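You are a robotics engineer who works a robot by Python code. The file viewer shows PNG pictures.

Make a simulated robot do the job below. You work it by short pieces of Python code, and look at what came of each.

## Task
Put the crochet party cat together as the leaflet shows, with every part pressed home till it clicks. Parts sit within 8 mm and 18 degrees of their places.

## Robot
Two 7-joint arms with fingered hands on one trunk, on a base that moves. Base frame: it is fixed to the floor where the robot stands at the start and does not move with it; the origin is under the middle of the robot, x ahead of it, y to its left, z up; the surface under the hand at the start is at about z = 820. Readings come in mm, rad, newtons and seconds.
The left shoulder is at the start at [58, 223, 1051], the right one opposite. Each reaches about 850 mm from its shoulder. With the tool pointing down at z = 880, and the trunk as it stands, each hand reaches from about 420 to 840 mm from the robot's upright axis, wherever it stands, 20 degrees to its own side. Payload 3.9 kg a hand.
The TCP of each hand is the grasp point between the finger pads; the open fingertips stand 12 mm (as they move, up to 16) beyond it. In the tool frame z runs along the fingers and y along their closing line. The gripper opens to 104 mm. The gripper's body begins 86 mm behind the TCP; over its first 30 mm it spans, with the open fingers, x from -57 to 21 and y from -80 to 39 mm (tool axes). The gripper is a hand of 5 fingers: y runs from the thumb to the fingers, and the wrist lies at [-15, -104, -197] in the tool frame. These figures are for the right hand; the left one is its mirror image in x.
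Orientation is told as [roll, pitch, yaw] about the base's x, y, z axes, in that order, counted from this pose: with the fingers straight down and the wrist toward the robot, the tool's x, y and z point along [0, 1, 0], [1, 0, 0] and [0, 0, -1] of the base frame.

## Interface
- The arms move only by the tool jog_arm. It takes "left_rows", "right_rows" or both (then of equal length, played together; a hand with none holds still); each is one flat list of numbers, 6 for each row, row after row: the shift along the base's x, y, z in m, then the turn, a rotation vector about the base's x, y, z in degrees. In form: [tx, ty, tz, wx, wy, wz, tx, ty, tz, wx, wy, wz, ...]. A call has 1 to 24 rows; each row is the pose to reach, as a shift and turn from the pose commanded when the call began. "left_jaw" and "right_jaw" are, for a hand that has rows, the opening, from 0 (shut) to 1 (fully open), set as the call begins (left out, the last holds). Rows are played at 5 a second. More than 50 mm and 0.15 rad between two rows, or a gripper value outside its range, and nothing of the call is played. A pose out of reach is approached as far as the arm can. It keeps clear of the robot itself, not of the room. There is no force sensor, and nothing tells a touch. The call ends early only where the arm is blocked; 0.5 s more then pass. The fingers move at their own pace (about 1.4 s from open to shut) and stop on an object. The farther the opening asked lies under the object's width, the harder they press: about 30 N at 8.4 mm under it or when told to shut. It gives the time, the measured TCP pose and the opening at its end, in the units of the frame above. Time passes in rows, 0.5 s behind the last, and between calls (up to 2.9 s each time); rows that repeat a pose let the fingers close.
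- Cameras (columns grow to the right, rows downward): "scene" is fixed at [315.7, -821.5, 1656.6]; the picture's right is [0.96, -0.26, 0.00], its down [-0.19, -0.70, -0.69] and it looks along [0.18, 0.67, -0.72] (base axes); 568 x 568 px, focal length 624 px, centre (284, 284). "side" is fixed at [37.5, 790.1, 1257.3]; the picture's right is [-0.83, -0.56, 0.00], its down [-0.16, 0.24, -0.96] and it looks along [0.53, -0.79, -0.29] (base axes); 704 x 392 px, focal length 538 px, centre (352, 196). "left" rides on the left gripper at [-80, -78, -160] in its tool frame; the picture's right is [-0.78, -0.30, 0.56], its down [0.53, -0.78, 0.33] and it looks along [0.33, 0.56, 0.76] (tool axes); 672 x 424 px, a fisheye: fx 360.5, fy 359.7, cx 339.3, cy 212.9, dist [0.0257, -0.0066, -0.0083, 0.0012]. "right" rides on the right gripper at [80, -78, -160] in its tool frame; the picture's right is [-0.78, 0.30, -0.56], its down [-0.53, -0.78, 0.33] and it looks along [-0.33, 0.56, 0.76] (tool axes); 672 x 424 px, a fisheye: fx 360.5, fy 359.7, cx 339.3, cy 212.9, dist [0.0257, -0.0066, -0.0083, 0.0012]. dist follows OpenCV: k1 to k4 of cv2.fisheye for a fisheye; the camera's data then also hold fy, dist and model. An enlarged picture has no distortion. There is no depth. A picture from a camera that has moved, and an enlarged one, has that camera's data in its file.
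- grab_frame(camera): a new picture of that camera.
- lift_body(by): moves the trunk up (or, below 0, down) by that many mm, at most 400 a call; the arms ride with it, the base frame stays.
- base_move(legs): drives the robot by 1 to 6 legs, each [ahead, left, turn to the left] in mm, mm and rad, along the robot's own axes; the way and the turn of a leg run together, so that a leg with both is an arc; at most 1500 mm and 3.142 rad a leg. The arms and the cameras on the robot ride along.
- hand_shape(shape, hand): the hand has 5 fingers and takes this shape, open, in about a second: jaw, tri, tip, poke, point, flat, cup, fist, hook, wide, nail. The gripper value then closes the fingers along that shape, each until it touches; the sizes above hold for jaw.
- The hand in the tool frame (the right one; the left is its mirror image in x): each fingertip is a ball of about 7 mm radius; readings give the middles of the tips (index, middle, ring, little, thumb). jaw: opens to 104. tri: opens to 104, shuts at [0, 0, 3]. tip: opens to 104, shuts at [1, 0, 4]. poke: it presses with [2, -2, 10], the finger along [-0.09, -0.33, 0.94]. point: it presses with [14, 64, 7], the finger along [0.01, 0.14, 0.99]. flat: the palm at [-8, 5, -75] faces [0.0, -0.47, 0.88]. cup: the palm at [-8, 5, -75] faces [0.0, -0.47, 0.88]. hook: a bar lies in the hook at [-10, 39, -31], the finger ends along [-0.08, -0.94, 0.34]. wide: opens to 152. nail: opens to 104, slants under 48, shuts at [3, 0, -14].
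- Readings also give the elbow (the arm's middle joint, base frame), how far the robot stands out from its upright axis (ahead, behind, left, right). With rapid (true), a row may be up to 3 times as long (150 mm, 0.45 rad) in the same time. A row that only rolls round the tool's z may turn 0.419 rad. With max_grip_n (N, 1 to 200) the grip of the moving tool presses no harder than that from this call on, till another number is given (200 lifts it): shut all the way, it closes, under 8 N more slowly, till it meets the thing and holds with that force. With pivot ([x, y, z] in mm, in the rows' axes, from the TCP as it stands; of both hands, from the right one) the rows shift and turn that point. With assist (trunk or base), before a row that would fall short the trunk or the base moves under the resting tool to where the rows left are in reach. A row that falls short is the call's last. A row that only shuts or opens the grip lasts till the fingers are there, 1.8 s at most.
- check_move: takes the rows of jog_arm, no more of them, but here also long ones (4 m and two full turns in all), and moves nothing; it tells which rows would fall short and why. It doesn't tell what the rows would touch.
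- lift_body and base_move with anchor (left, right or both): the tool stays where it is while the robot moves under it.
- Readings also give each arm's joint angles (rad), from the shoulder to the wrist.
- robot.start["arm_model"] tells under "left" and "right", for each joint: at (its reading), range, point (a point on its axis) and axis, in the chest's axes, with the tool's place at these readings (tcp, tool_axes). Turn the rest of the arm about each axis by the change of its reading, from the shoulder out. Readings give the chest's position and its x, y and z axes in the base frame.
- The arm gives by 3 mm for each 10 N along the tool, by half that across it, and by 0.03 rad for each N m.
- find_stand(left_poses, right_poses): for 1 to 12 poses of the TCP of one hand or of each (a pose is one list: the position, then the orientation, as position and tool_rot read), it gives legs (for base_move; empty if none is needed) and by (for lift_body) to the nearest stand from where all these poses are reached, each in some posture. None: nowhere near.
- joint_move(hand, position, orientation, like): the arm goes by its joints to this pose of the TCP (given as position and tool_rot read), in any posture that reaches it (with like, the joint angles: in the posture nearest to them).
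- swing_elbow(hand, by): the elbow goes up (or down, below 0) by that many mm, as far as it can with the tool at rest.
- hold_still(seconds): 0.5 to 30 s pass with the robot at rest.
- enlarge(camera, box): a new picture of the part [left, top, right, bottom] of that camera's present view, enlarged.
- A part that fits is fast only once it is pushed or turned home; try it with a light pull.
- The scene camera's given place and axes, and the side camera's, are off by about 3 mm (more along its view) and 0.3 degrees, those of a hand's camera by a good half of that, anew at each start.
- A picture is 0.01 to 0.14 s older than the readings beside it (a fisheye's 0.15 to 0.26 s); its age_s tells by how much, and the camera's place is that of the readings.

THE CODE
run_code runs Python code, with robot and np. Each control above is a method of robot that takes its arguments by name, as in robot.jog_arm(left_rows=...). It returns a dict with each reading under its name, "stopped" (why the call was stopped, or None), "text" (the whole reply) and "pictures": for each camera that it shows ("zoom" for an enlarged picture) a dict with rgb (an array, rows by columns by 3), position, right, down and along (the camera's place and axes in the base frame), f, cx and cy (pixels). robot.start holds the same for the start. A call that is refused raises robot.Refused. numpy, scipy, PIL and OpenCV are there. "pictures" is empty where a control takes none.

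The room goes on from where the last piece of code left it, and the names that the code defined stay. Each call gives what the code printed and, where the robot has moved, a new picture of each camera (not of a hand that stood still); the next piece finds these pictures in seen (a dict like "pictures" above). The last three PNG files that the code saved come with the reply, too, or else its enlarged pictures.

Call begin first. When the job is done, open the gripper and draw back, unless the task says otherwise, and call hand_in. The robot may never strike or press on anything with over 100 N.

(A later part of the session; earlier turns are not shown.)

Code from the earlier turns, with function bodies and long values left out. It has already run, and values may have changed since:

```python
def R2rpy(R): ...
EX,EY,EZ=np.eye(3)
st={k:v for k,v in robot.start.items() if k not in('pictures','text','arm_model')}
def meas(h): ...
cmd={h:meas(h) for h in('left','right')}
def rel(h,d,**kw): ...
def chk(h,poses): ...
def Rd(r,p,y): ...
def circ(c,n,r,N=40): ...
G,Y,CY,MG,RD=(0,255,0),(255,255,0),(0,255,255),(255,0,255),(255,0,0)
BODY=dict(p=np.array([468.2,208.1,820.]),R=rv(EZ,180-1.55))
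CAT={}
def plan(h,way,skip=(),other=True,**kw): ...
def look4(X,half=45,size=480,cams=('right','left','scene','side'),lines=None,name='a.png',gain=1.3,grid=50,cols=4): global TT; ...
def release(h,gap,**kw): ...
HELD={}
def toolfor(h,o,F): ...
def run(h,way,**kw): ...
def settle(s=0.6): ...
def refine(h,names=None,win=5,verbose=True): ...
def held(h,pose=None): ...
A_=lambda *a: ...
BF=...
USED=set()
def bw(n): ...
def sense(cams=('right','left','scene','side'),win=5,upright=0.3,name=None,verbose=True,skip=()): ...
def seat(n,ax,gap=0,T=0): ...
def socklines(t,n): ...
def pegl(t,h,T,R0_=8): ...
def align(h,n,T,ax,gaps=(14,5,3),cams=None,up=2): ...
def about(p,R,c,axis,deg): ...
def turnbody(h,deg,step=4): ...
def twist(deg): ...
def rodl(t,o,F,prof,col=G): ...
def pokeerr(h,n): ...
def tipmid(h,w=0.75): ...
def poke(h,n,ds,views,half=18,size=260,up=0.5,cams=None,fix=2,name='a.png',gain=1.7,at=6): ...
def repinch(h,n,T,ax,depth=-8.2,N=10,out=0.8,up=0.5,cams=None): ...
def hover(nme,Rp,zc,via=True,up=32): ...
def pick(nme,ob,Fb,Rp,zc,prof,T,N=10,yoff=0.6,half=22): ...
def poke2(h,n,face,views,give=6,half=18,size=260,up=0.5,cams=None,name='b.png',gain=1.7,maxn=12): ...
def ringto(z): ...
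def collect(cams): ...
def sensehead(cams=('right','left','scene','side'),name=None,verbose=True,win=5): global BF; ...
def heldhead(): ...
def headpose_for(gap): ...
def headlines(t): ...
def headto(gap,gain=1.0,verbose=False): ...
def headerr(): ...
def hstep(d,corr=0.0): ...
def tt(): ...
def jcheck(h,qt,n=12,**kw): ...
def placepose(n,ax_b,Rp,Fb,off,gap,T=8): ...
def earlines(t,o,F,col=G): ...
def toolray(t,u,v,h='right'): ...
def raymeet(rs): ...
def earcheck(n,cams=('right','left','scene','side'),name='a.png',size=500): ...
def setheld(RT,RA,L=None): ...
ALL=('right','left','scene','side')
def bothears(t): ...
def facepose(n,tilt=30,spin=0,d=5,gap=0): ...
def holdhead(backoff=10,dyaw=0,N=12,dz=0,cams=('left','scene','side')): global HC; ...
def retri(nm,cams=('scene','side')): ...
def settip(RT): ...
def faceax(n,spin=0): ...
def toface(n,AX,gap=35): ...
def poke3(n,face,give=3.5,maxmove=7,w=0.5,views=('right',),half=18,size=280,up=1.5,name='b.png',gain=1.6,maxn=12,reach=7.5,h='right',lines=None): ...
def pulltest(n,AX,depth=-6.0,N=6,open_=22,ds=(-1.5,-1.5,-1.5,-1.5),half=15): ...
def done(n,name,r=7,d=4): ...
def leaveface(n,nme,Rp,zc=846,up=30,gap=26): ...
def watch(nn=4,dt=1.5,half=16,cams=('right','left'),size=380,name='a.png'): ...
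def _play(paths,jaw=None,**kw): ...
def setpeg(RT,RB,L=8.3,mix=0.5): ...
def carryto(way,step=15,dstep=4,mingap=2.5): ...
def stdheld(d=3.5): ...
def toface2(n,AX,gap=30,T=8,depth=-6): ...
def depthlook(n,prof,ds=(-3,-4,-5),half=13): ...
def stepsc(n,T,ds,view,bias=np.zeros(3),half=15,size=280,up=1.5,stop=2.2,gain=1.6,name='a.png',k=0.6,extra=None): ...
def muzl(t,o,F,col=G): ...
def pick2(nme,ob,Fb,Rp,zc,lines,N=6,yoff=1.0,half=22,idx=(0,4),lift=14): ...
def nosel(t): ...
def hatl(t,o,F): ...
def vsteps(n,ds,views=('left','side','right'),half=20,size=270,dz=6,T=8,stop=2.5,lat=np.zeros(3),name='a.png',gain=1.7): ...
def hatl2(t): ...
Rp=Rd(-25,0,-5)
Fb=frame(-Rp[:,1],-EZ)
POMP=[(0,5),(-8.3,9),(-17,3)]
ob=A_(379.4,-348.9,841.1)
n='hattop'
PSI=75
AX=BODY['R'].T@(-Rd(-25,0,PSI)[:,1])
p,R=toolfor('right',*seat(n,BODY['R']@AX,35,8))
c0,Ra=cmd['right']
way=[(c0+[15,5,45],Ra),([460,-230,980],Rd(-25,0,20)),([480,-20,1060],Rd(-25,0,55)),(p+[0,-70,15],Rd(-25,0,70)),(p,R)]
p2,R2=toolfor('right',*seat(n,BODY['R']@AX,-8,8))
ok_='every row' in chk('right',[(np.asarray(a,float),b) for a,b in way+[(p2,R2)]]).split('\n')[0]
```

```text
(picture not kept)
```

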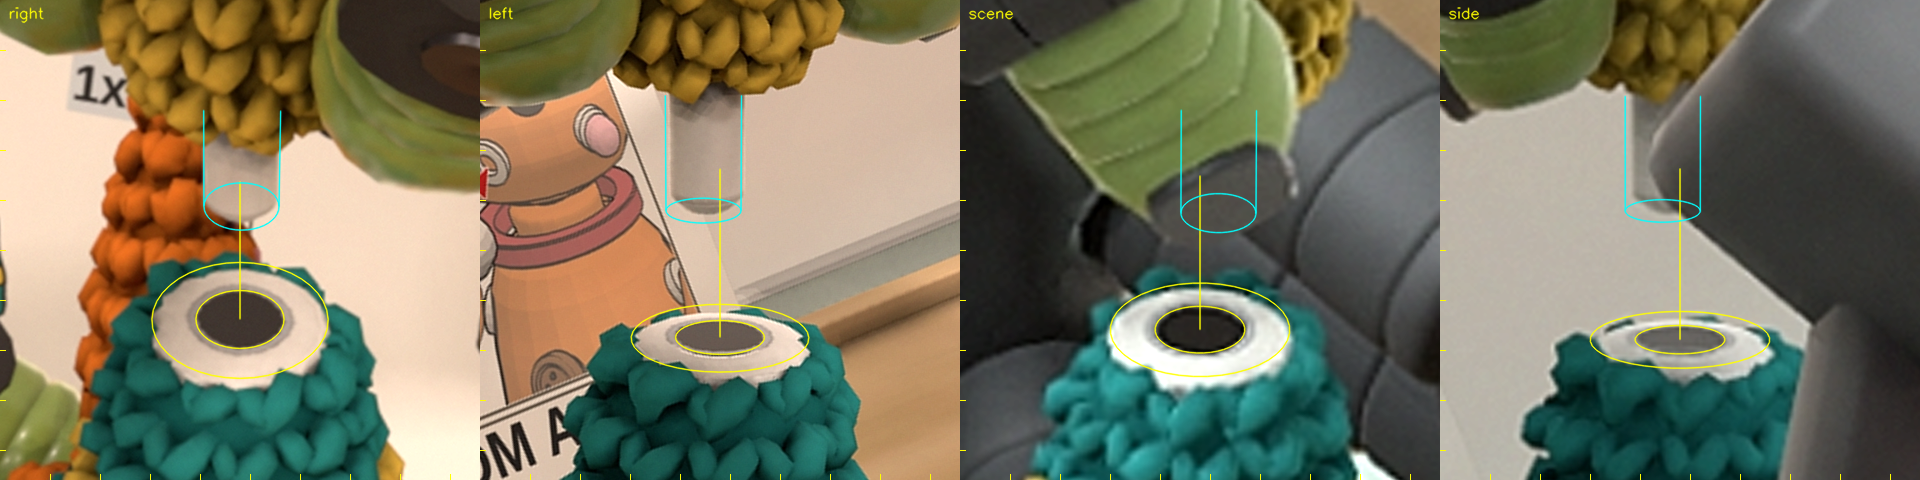

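```python
vsteps(n,[3,2.5,1.5],views=('left','right'),half=14,size=340,dz=4,stop=3,lat=A_(-0.8,-0.15,0))
```

```text
cmd 5.8 gap 6.41 lag 0.59 lat [0.03 0.21] left [0. 0. 0.] grip 11.7
cmd 3.3 gap 5.29 lag 1.98 lat [-0.46  0.56] left [-0.8 -0.7  0.3] grip 11.3
cmd 1.8 gap 3.43 lag 1.61 lat [-0.99 -0.62] left [-0.8 -0.7  0.3] grip 11.3
at 2187 s; pictures: scene, right, side, a.png
```

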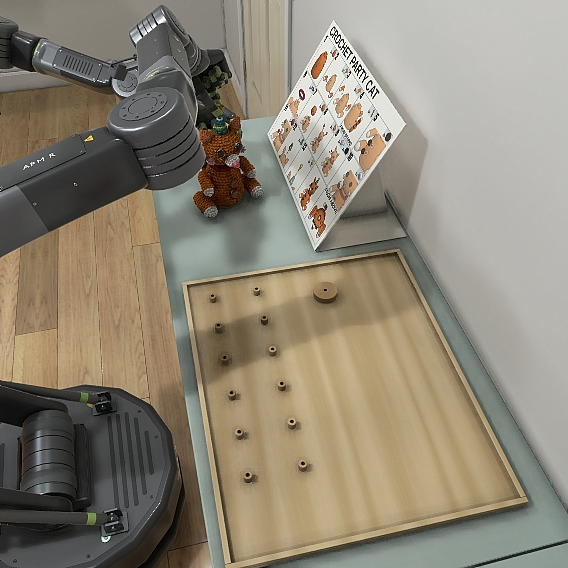

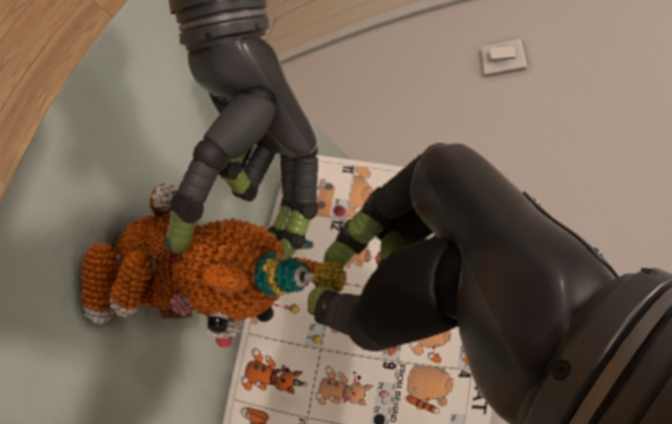

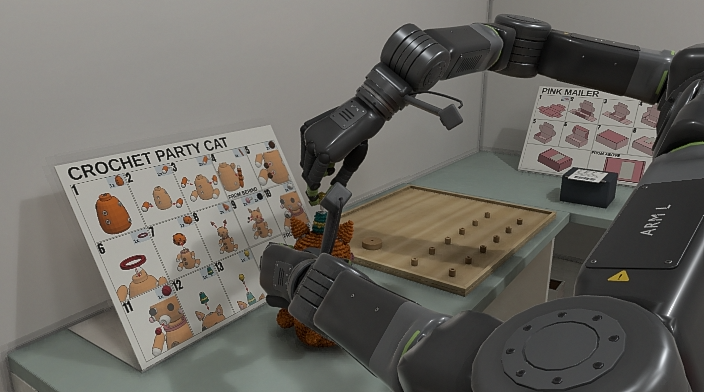

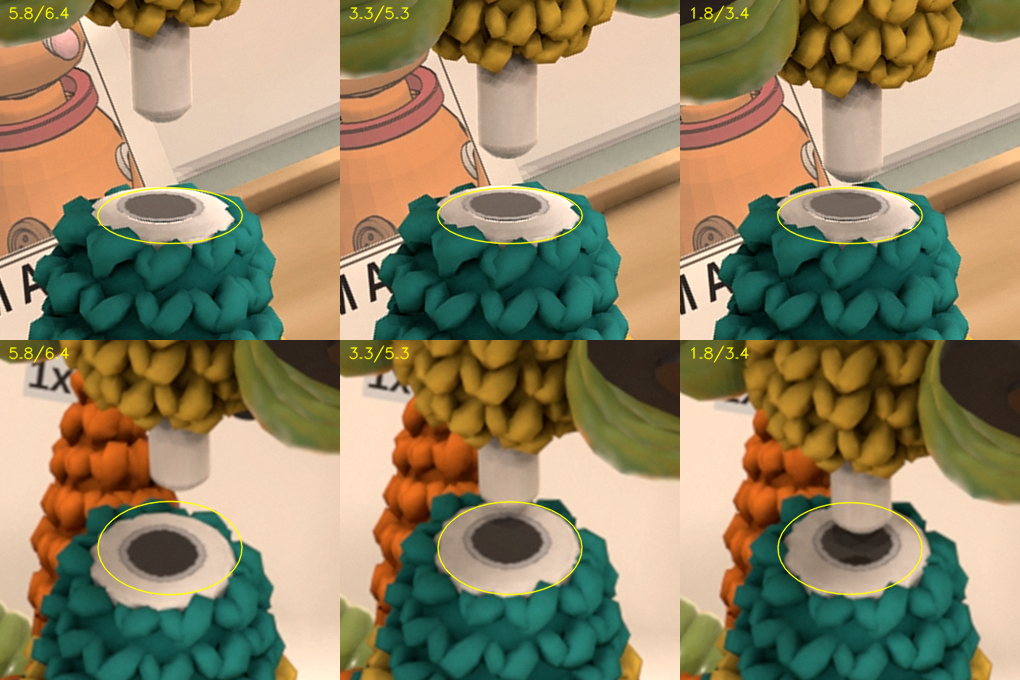

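```python
vsteps(n,[1.5]*7,views=('left','right'),half=16,size=270,dz=6,stop=2.2,lat=A_(0.35,0.1,0))
```

```text
cmd 1.9 gap 1.41 lag -0.52 lat [-0.52 -0.22] left [-0.1  0.1 -0.1] grip 11.3
cmd 0.4 gap -0.16 lag -0.59 lat [0.92 0.56] left [ 0.1  0.  -0.2] grip 11.3
cmd -1.1 gap -1.72 lag -0.65 lat [-1.02  0.6 ] left [ 0.   0.  -0.2] grip 11.7
cmd -2.6 gap -2.81 lag -0.24 lat [0.04 0.57] left [ 0.2 -0.1 -0.2] grip 12.0
cmd -4.1 gap -3.96 lag 0.11 lat [-0.31 -0.28] left [ 0.2 -0.4 -0.2] grip 12.5
cmd -5.6 gap -5.57 lag 0.00 lat [-0.83 -0.72] left [ 0.  -0.2  0. ] grip 12.5
cmd -7.1 gap -6.12 lag 0.95 lat [-1.01  0.98] left [ 0.   0.  -0.1] grip 12.5
at 2196 s; pictures: scene, right, side, a.png
```

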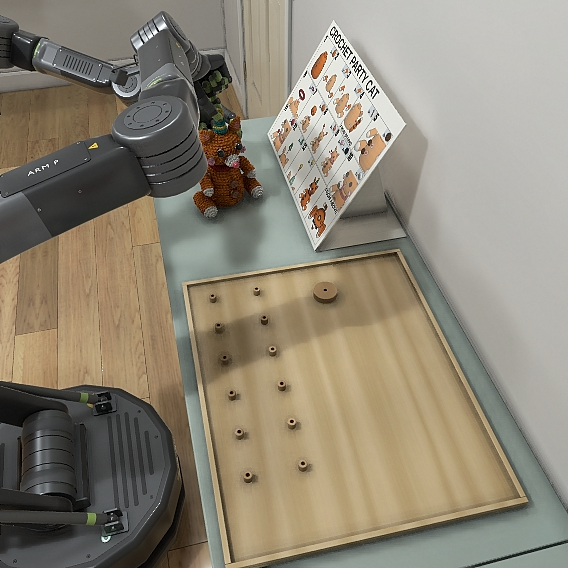

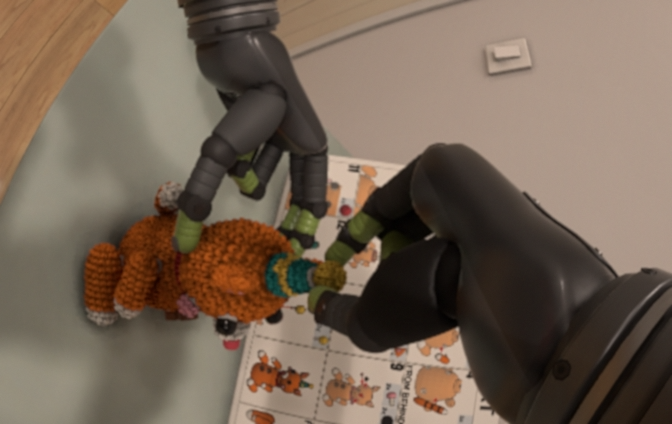

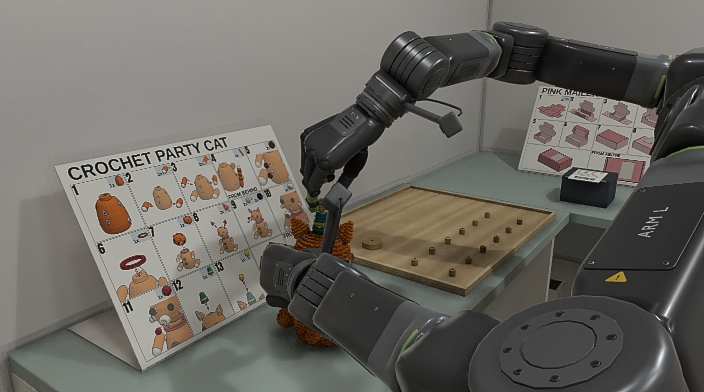

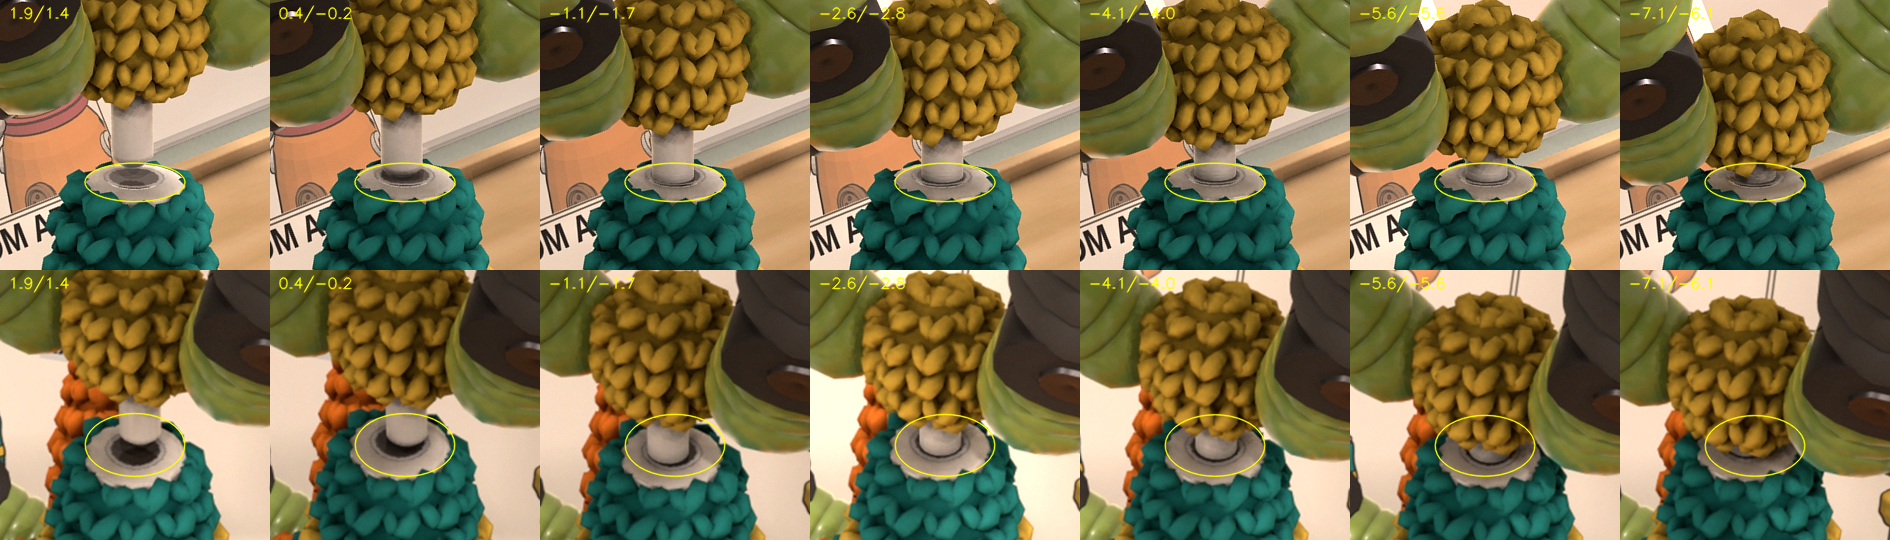

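```python
vsteps(n,[1.5,1.5,1.5,1.2,1.2],views=('left','right'),half=16,size=340,dz=6,stop=2.6)
print(st['right_fingertips'])
```

```text
cmd -7.6 gap -7.46 lag 0.16 lat [-0.39  0.28] left [0.1 0.  0. ] grip 12.5
cmd -9.1 gap -9.61 lag -0.49 lat [-1.17  1.22] left [ 0.  -0.2  0. ] grip 12.5
cmd -10.6 gap -9.95 lag 0.67 lat [-0.85  0.68] left [-0.1  0.1  0. ] grip 13.1
cmd -11.8 gap -10.16 lag 1.66 lat [-0.66 -0.24] left [-0.3 -0.1  0.1] grip 12.9
cmd -13.0 gap -10.28 lag 2.74 lat [-0.89  0.83] left [-0.4  0.2  0.1] grip 12.8
resisting
[[0.9, 12.7, 3.7], [-8.9, -3.0, -58.7], [-24.9, -3.9, -64.6], [-36.5, -5.9, -71.4], [-0.4, -14.4, 2.6]]
at 2201 s; pictures: scene, right, side, a.png
```

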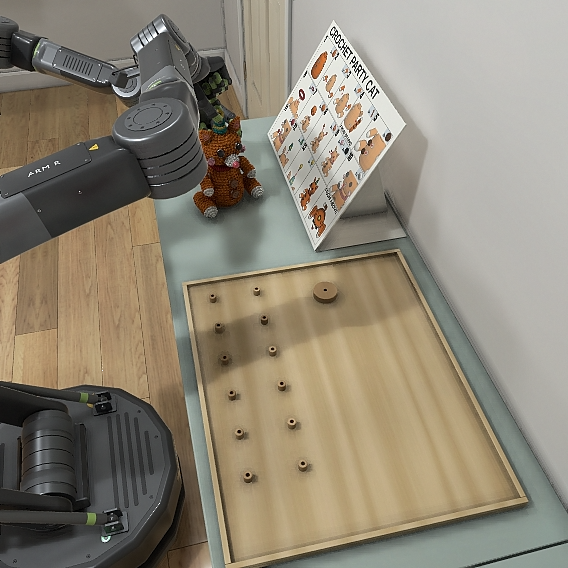

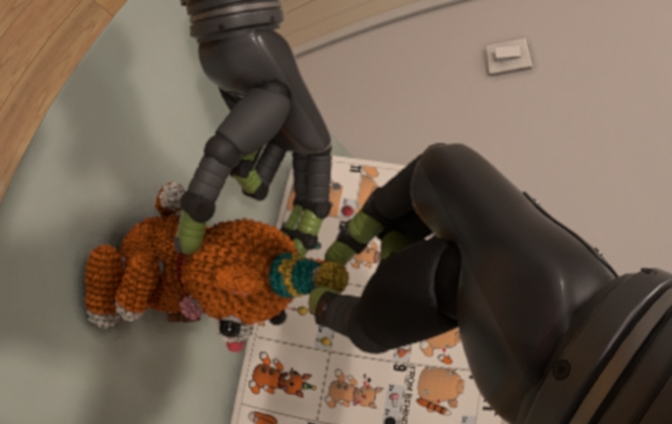

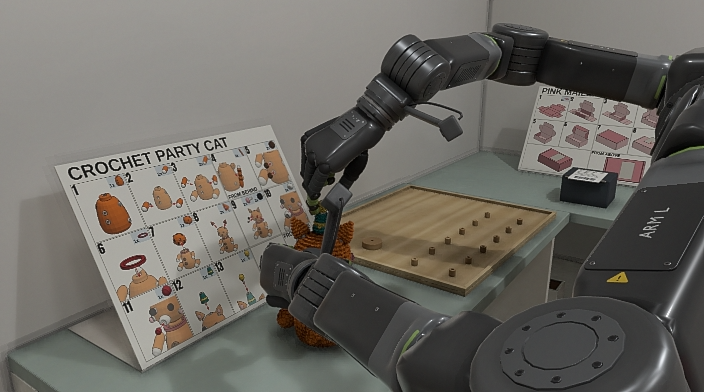

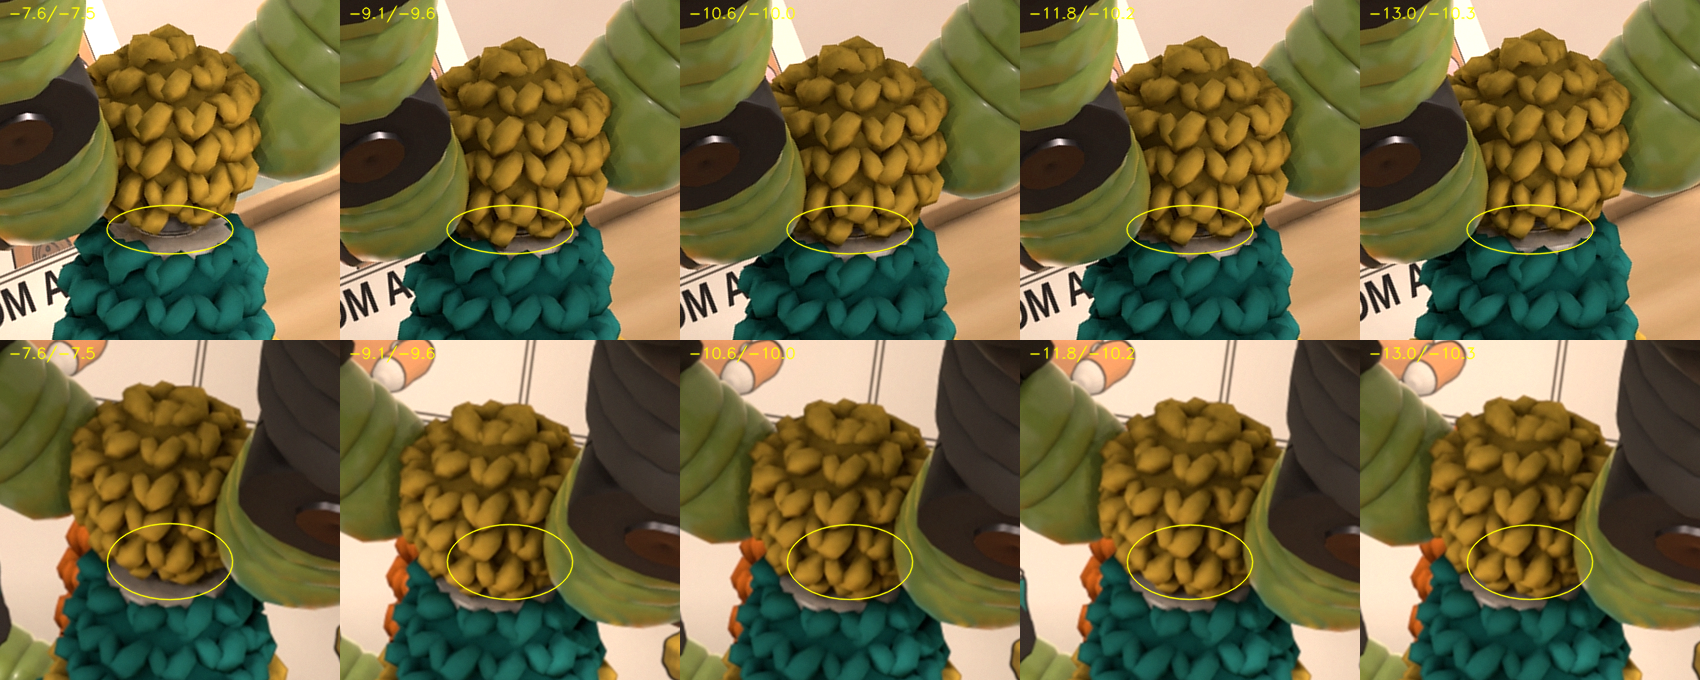

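```python
rel('right',[0,0,3],step=2);settle(0.5)
vsteps(n,[0,-1.5,-1.5,-1.5,-1.2],views=('left','right'),half=18,size=340,dz=4,stop=9)
print(st['right_fingertips'])
```

```text
cmd -10.0 gap -9.96 lag 0.00 lat [0.16 0.94] left [ 0.  -0.1  0. ] grip 12.2
cmd -8.5 gap -9.78 lag -1.32 lat [0.48 0.98] left [0.1 0.  0. ] grip 12.1
cmd -7.0 gap -9.20 lag -2.23 lat [ 0.3  -0.54] left [ 0.3 -0.3 -0.1] grip 12.1
cmd -5.5 gap -8.21 lag -2.74 lat [ 0.7  -0.42] left [ 2.   0.3 -0.2] grip 11.8
cmd -4.3 gap -7.12 lag -2.86 lat [0.59 1.1 ] left [ 1.5 -0.3  0.5] grip 11.8
[[0.9, 12.7, 3.7], [-8.9, -3.0, -58.7], [-24.9, -3.9, -64.6], [-36.5, -5.9, -71.4], [1.1, -14.3, 2.2]]
at 2207 s; pictures: scene, right, side, a.png
```

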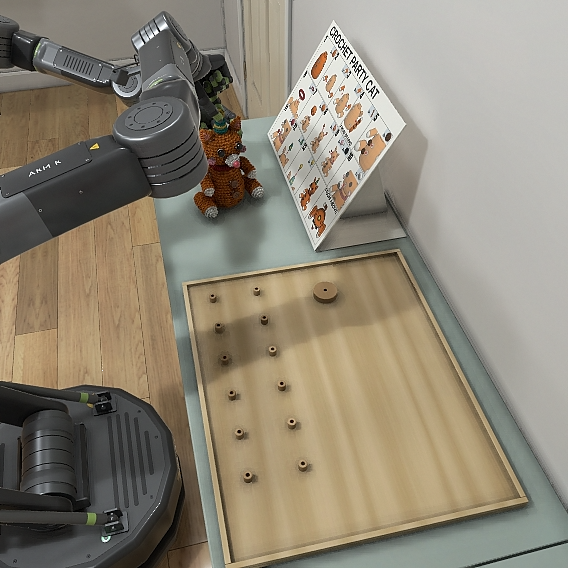

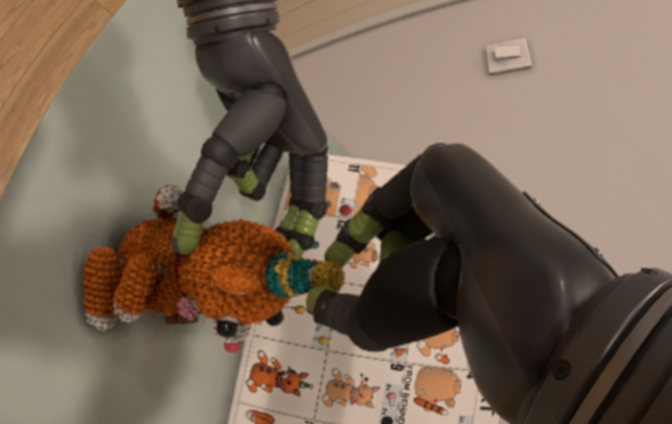

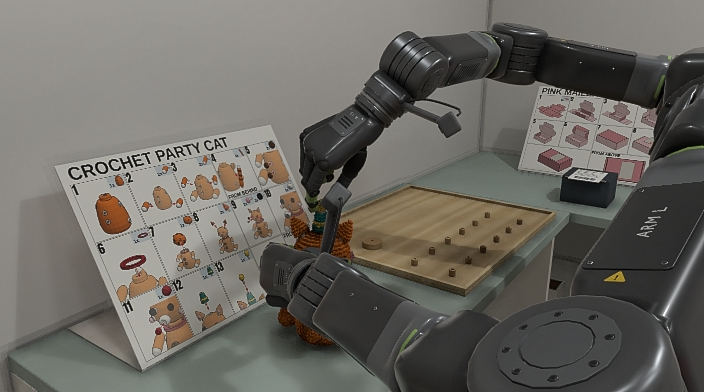

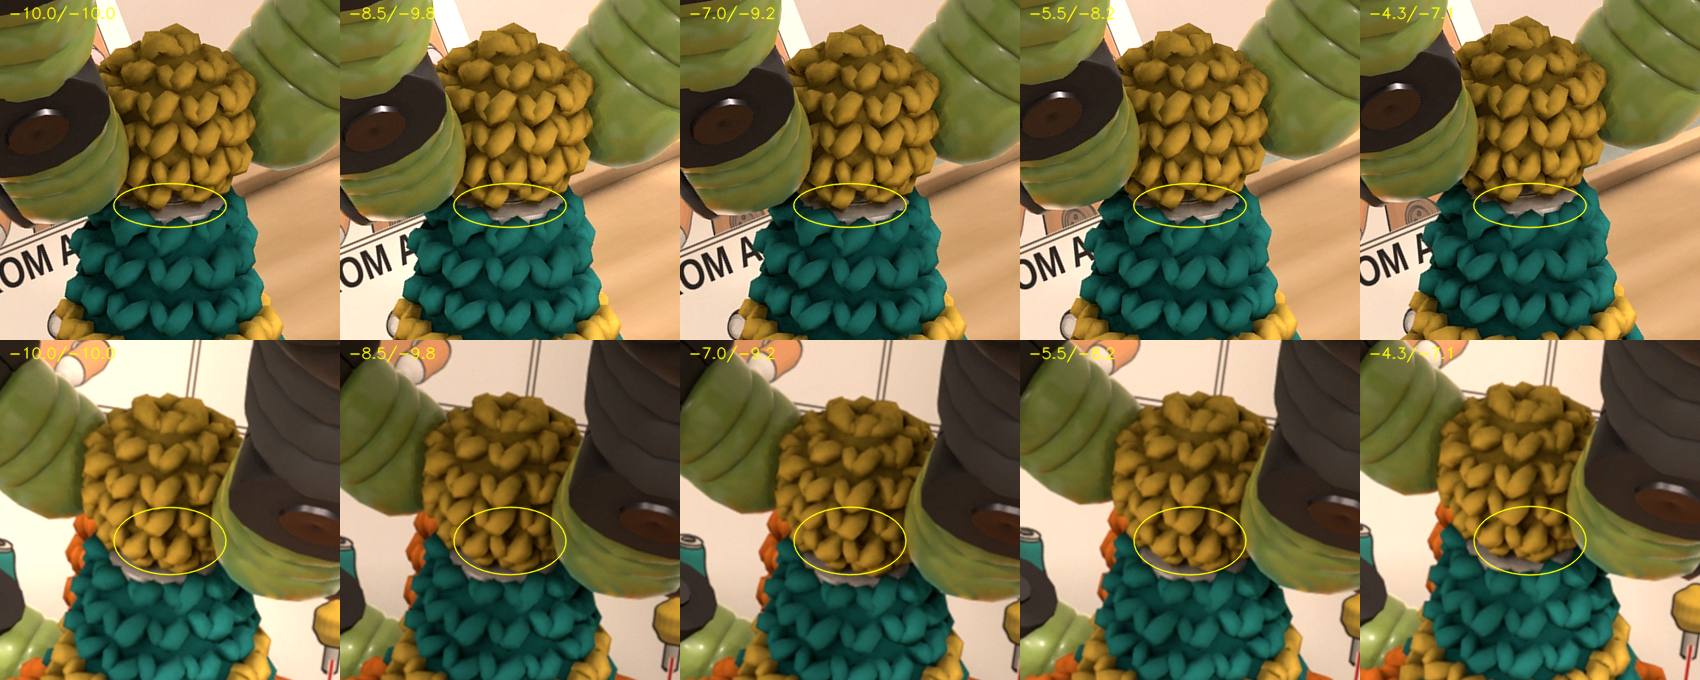

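```python
rel('right',[0,0,-5],step=2);settle(0.5);release('right',40);settle(0.5);rel('right',[0,0,45],step=6);settle()
USED.add('hattop');s_=BF['hattop'][0];CAT['pom']=[(s_+[0,0,8],s_+[0,0,8.1],9)]
c0,Ra=cmd['right']
way=[(c0+[0,-90,10],Rd(-25,0,65)),([470,-40,1040],Rd(10,0,35)),([470,20,1000],Rd(55,0,15))]
plan('right',way);run('right',way);settle();refine('right',[]);refine('left',[])
look4(BODY['p']+[0,0,110],half=125,size=700,gain=1.5,cams=ALL,cols=2);
p_,R_=cmd['left'];print(p_,np.degrees(R2rpy(R_)),st['left_joint angles'])
for d in (-30,-50,-60,-70):
    print(d);plan('left',[about(p_,R_,BODY['p'],EZ,d*f) for f in (0.5,1)],skip=tuple('cat_'+k for k in CAT))
```

```text
right [ 473.51  127.95 1082.42] ik True mg 0.36 [(30.9, 'cat_pom', 't0'), (46.3, 'cat_hat', 't0'), (61.4, 'cat_earL', 't0'), (67.9, 'cat_earR', 't4')]
right [ 470.  -40. 1040.] ik True mg 0.61 [(80.3, 'cat_pom', 'f0'), (90.8, 'cat_hat', 'f0'), (98.9, 'cat_earR', 'f0'), (107.1, 'cat_head', 't0')]
right [ 470.   20. 1000.] ik True mg 0.59 [(136.8, 'cat_nose', 't0'), (139.7, 'cat_muz', 't0'), (139.8, 'cat_eyeR', 't0'), (141.5, 'rim', 'f3')]
every row is in reach
[473.   237.72 952.43] [-70.2   -0.07  14.61] [0.347, 1.335, -0.651, 1.993, 2.063, -0.093, 0.49]
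-30
left [478.5  237.59 952.43] ik True mg 0.63 [(27.5, 'body', 't1'), (100.2, 'table', 'f3'), (128.4, 'leaflet', 'f1'), (189.3, 'OTHER', 't0')]
left [483.78 236.05 952.43] ik True mg 0.64 [(27.5, 'body', 't1'), (100.2, 'table', 'f3'), (117.4, 'leaflet', 'palm'), (178.3, 'OTHER', 't0')]
every row is in reach
-50
left [482.06 236.72 952.43] ik True mg 0.64 [(27.3, 'body', 't1'), (100.2, 'table', 'f3'), (121.2, 'leaflet', 'f1'), (182.0, 'OTHER', 't0')]
left [489.86 231.98 952.43] ik True mg 0.51 [(27.3, 'body', 't1'), (88.1, 'leaflet', 'palm'), (100.2, 'table', 'f3'), (163.0, 'OTHER', 't0')]
every row is in reach
-60
left [483.78 236.05 952.43] ik True mg 0.63 [(27.2, 'body', 't1'), (100.2, 'table', 'f3'), (117.4, 'leaflet', 'palm'), (178.3, 'OTHER', 't0')]
left [492.27 229.22 952.43] ik True mg 0.29 [(27.2, 'body', 't1'), (76.5, 'leaflet', 'palm'), (100.2, 'table', 'f3'), (155.5, 'OTHER', 't0')]
every row is in reach
-70
left [485.42 235.24 952.43] ik True mg 0.63 [(27.1, 'body', 't1'), (100.2, 'table', 'f3'), (109.4, 'leaflet', 'palm'), (174.4, 'OTHER', 't0')]
left [494.18 226.08 952.43] ik True mg 0.07 [(27.1, 'body', 't1'), (55.3, 'leaflet', 'wr'), (100.2, 'table', 'f3'), (148.6, 'OTHER', 't0')]
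every row is in reach
at 2218 s; pictures: scene, right, left, side, a.png
```

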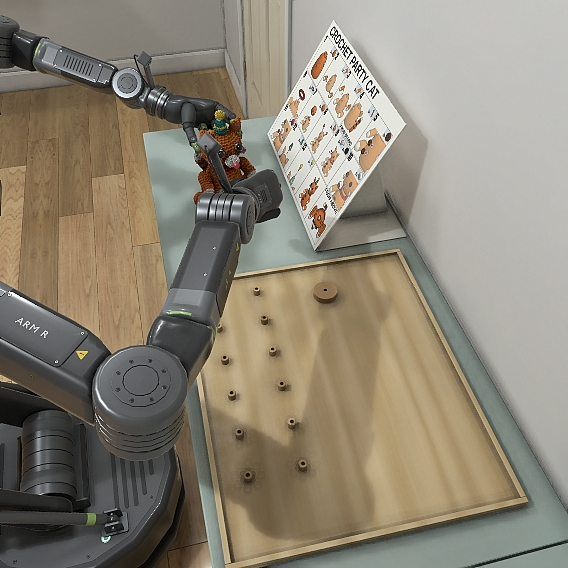

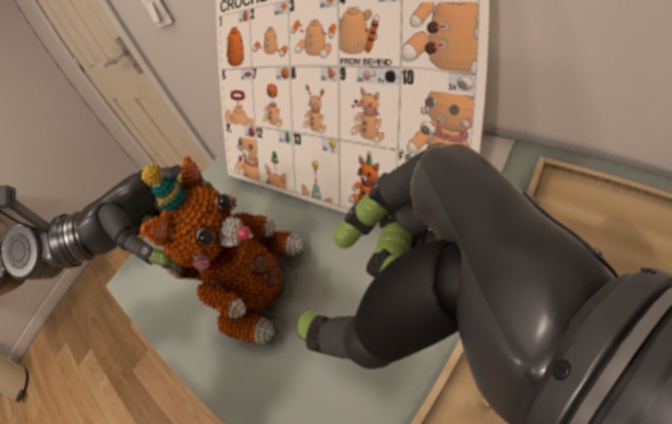

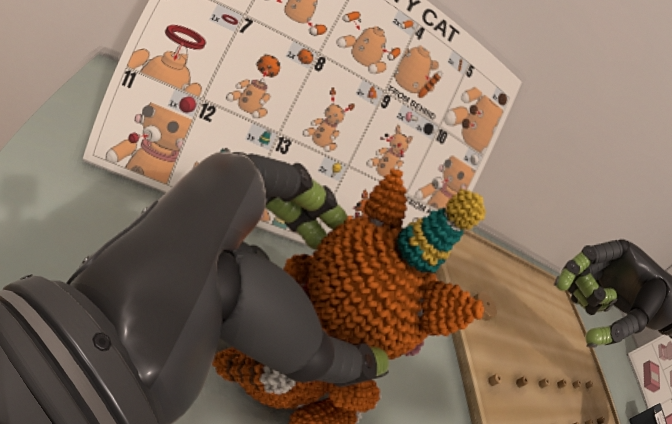

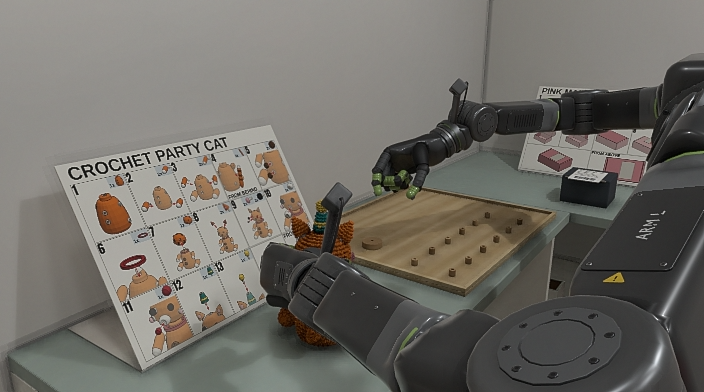

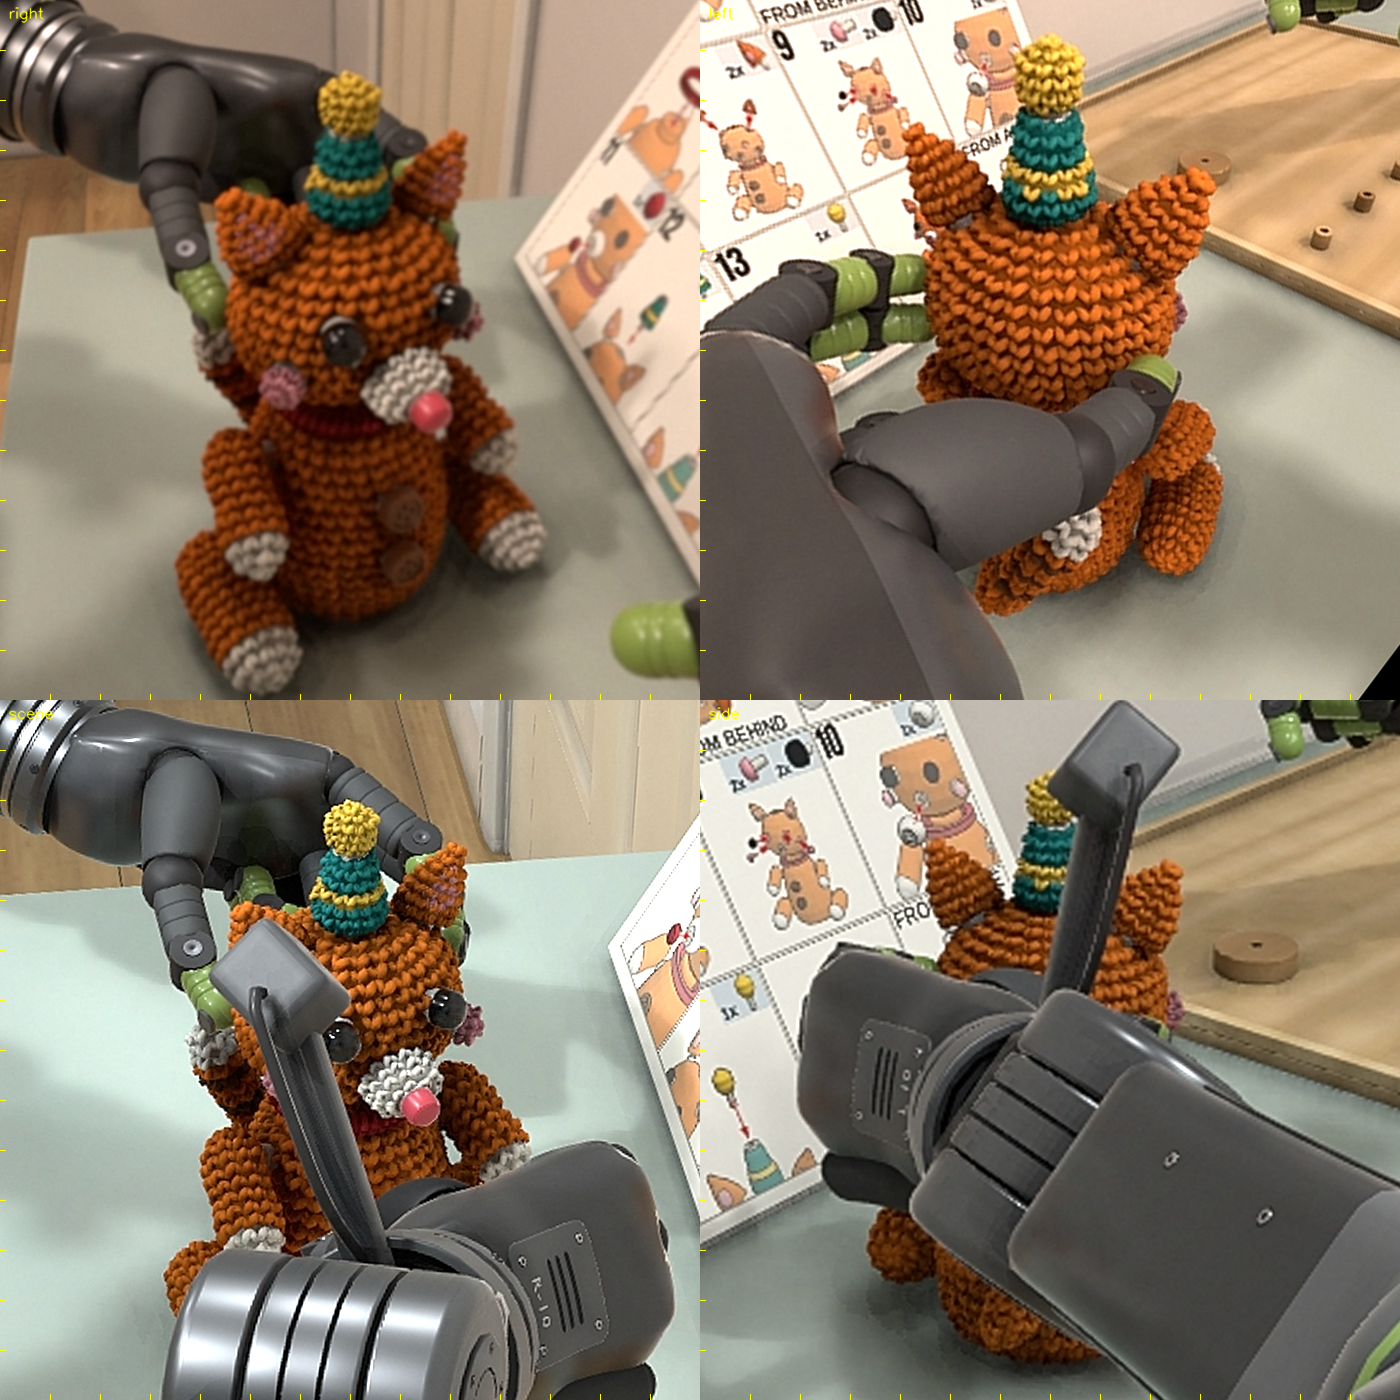

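```python
way=[([520,-90,960],Rd(55,0,20))];plan('right',way);run('right',way);settle();refine('right',[])
turnbody('left',-30,step=3);refine('left',[]);print(st['left_finger_gap'],meas('left')[0]-cmd['left'][0])
def ov(t):
    o=[]
    for k_,r_,d_ in (('heyeL',6.5,8),('heyeR',6.5,8),('nose',4.8,7.5),('hattop',9,8.3),('btnU',8,6),('btnD',8,6)):
        s_,nn_=bw(k_);o.append((circ(s_+nn_*d_,nn_,r_),G))
    return o+[(circ(BODY['p'],EZ,30),CY)]
look4(BODY['p']+[0,0,110],half=125,size=560,gain=1.4,cams=('right','scene','side'),lines=ov,cols=3);
```

```text
right [520. -90. 960.] ik True mg 0.64 [(116.5, 'tray', 'f3'), (117.2, 'rim', 't0'), (122.5, 'table', 'f3'), (134.0, 'leaflet', 'f0')]
every row is in reach
71.7 [-0.2   0.73 -0.03]
at 2225 s; pictures: scene, right, left, side, a.png
```

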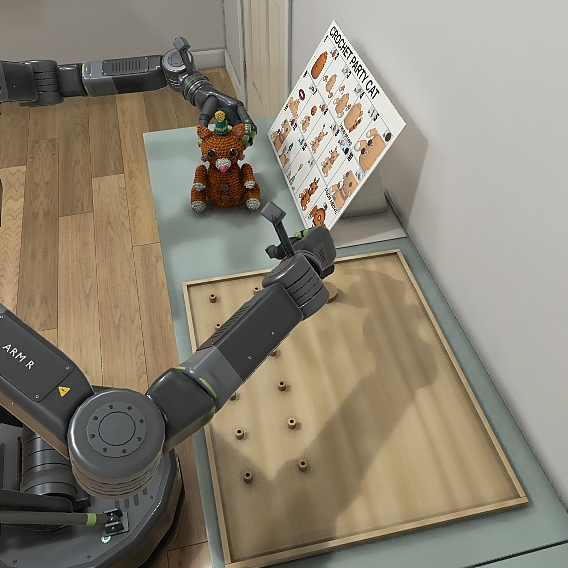

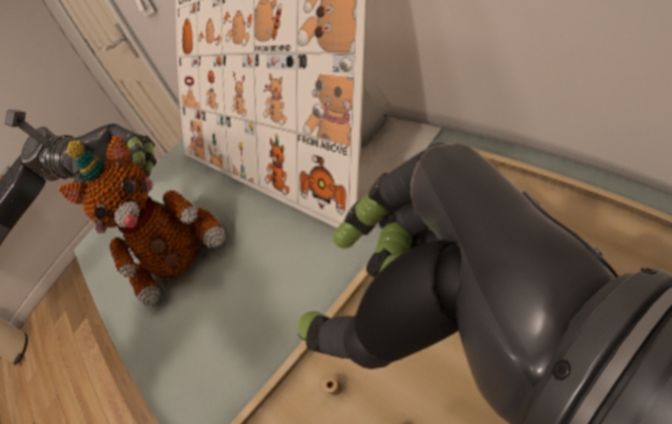

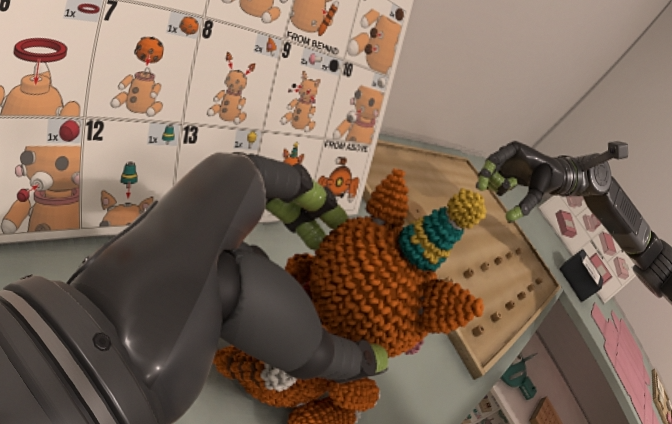

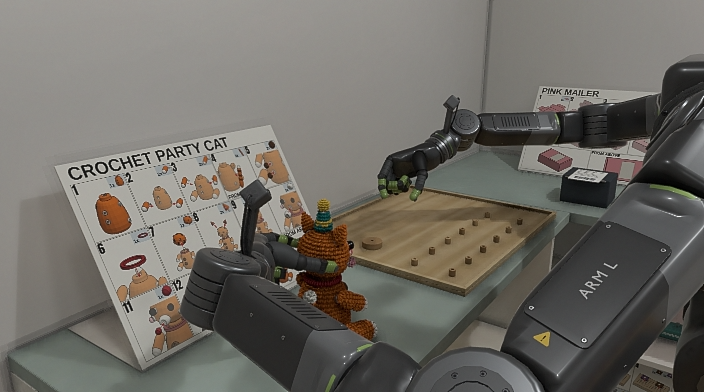

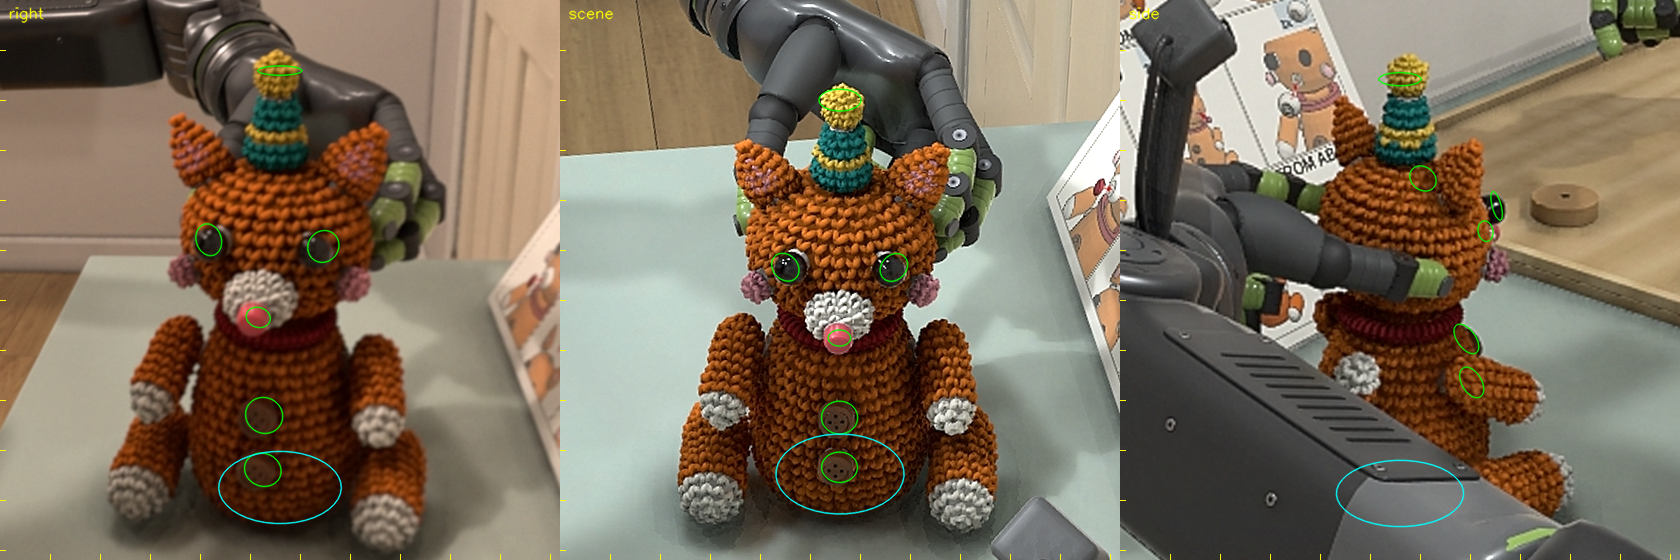

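```python
turnbody('left',-28,step=3);refine('left',[]);print(st['left_finger_gap'],meas('left')[0]-cmd['left'][0],st['left_joint angles'])
release('left',100);settle(1.0);refine('left',[])
look4(BODY['p']+[0,0,110],half=125,size=700,gain=1.4,cams=ALL,lines=ov,cols=2);print(BODY['p'],np.degrees(np.arctan2(BODY['R'][1,0],BODY['R'][0,0])))
```

```text
67.3 [ 0.37  0.42 -1.33] [0.962, 0.675, -0.621, 0.92, 2.189, -1.676, -0.206]
[475.28 216.78 821.47] -126.96158515505657
at 2231 s; pictures: scene, left, side, a.png
```

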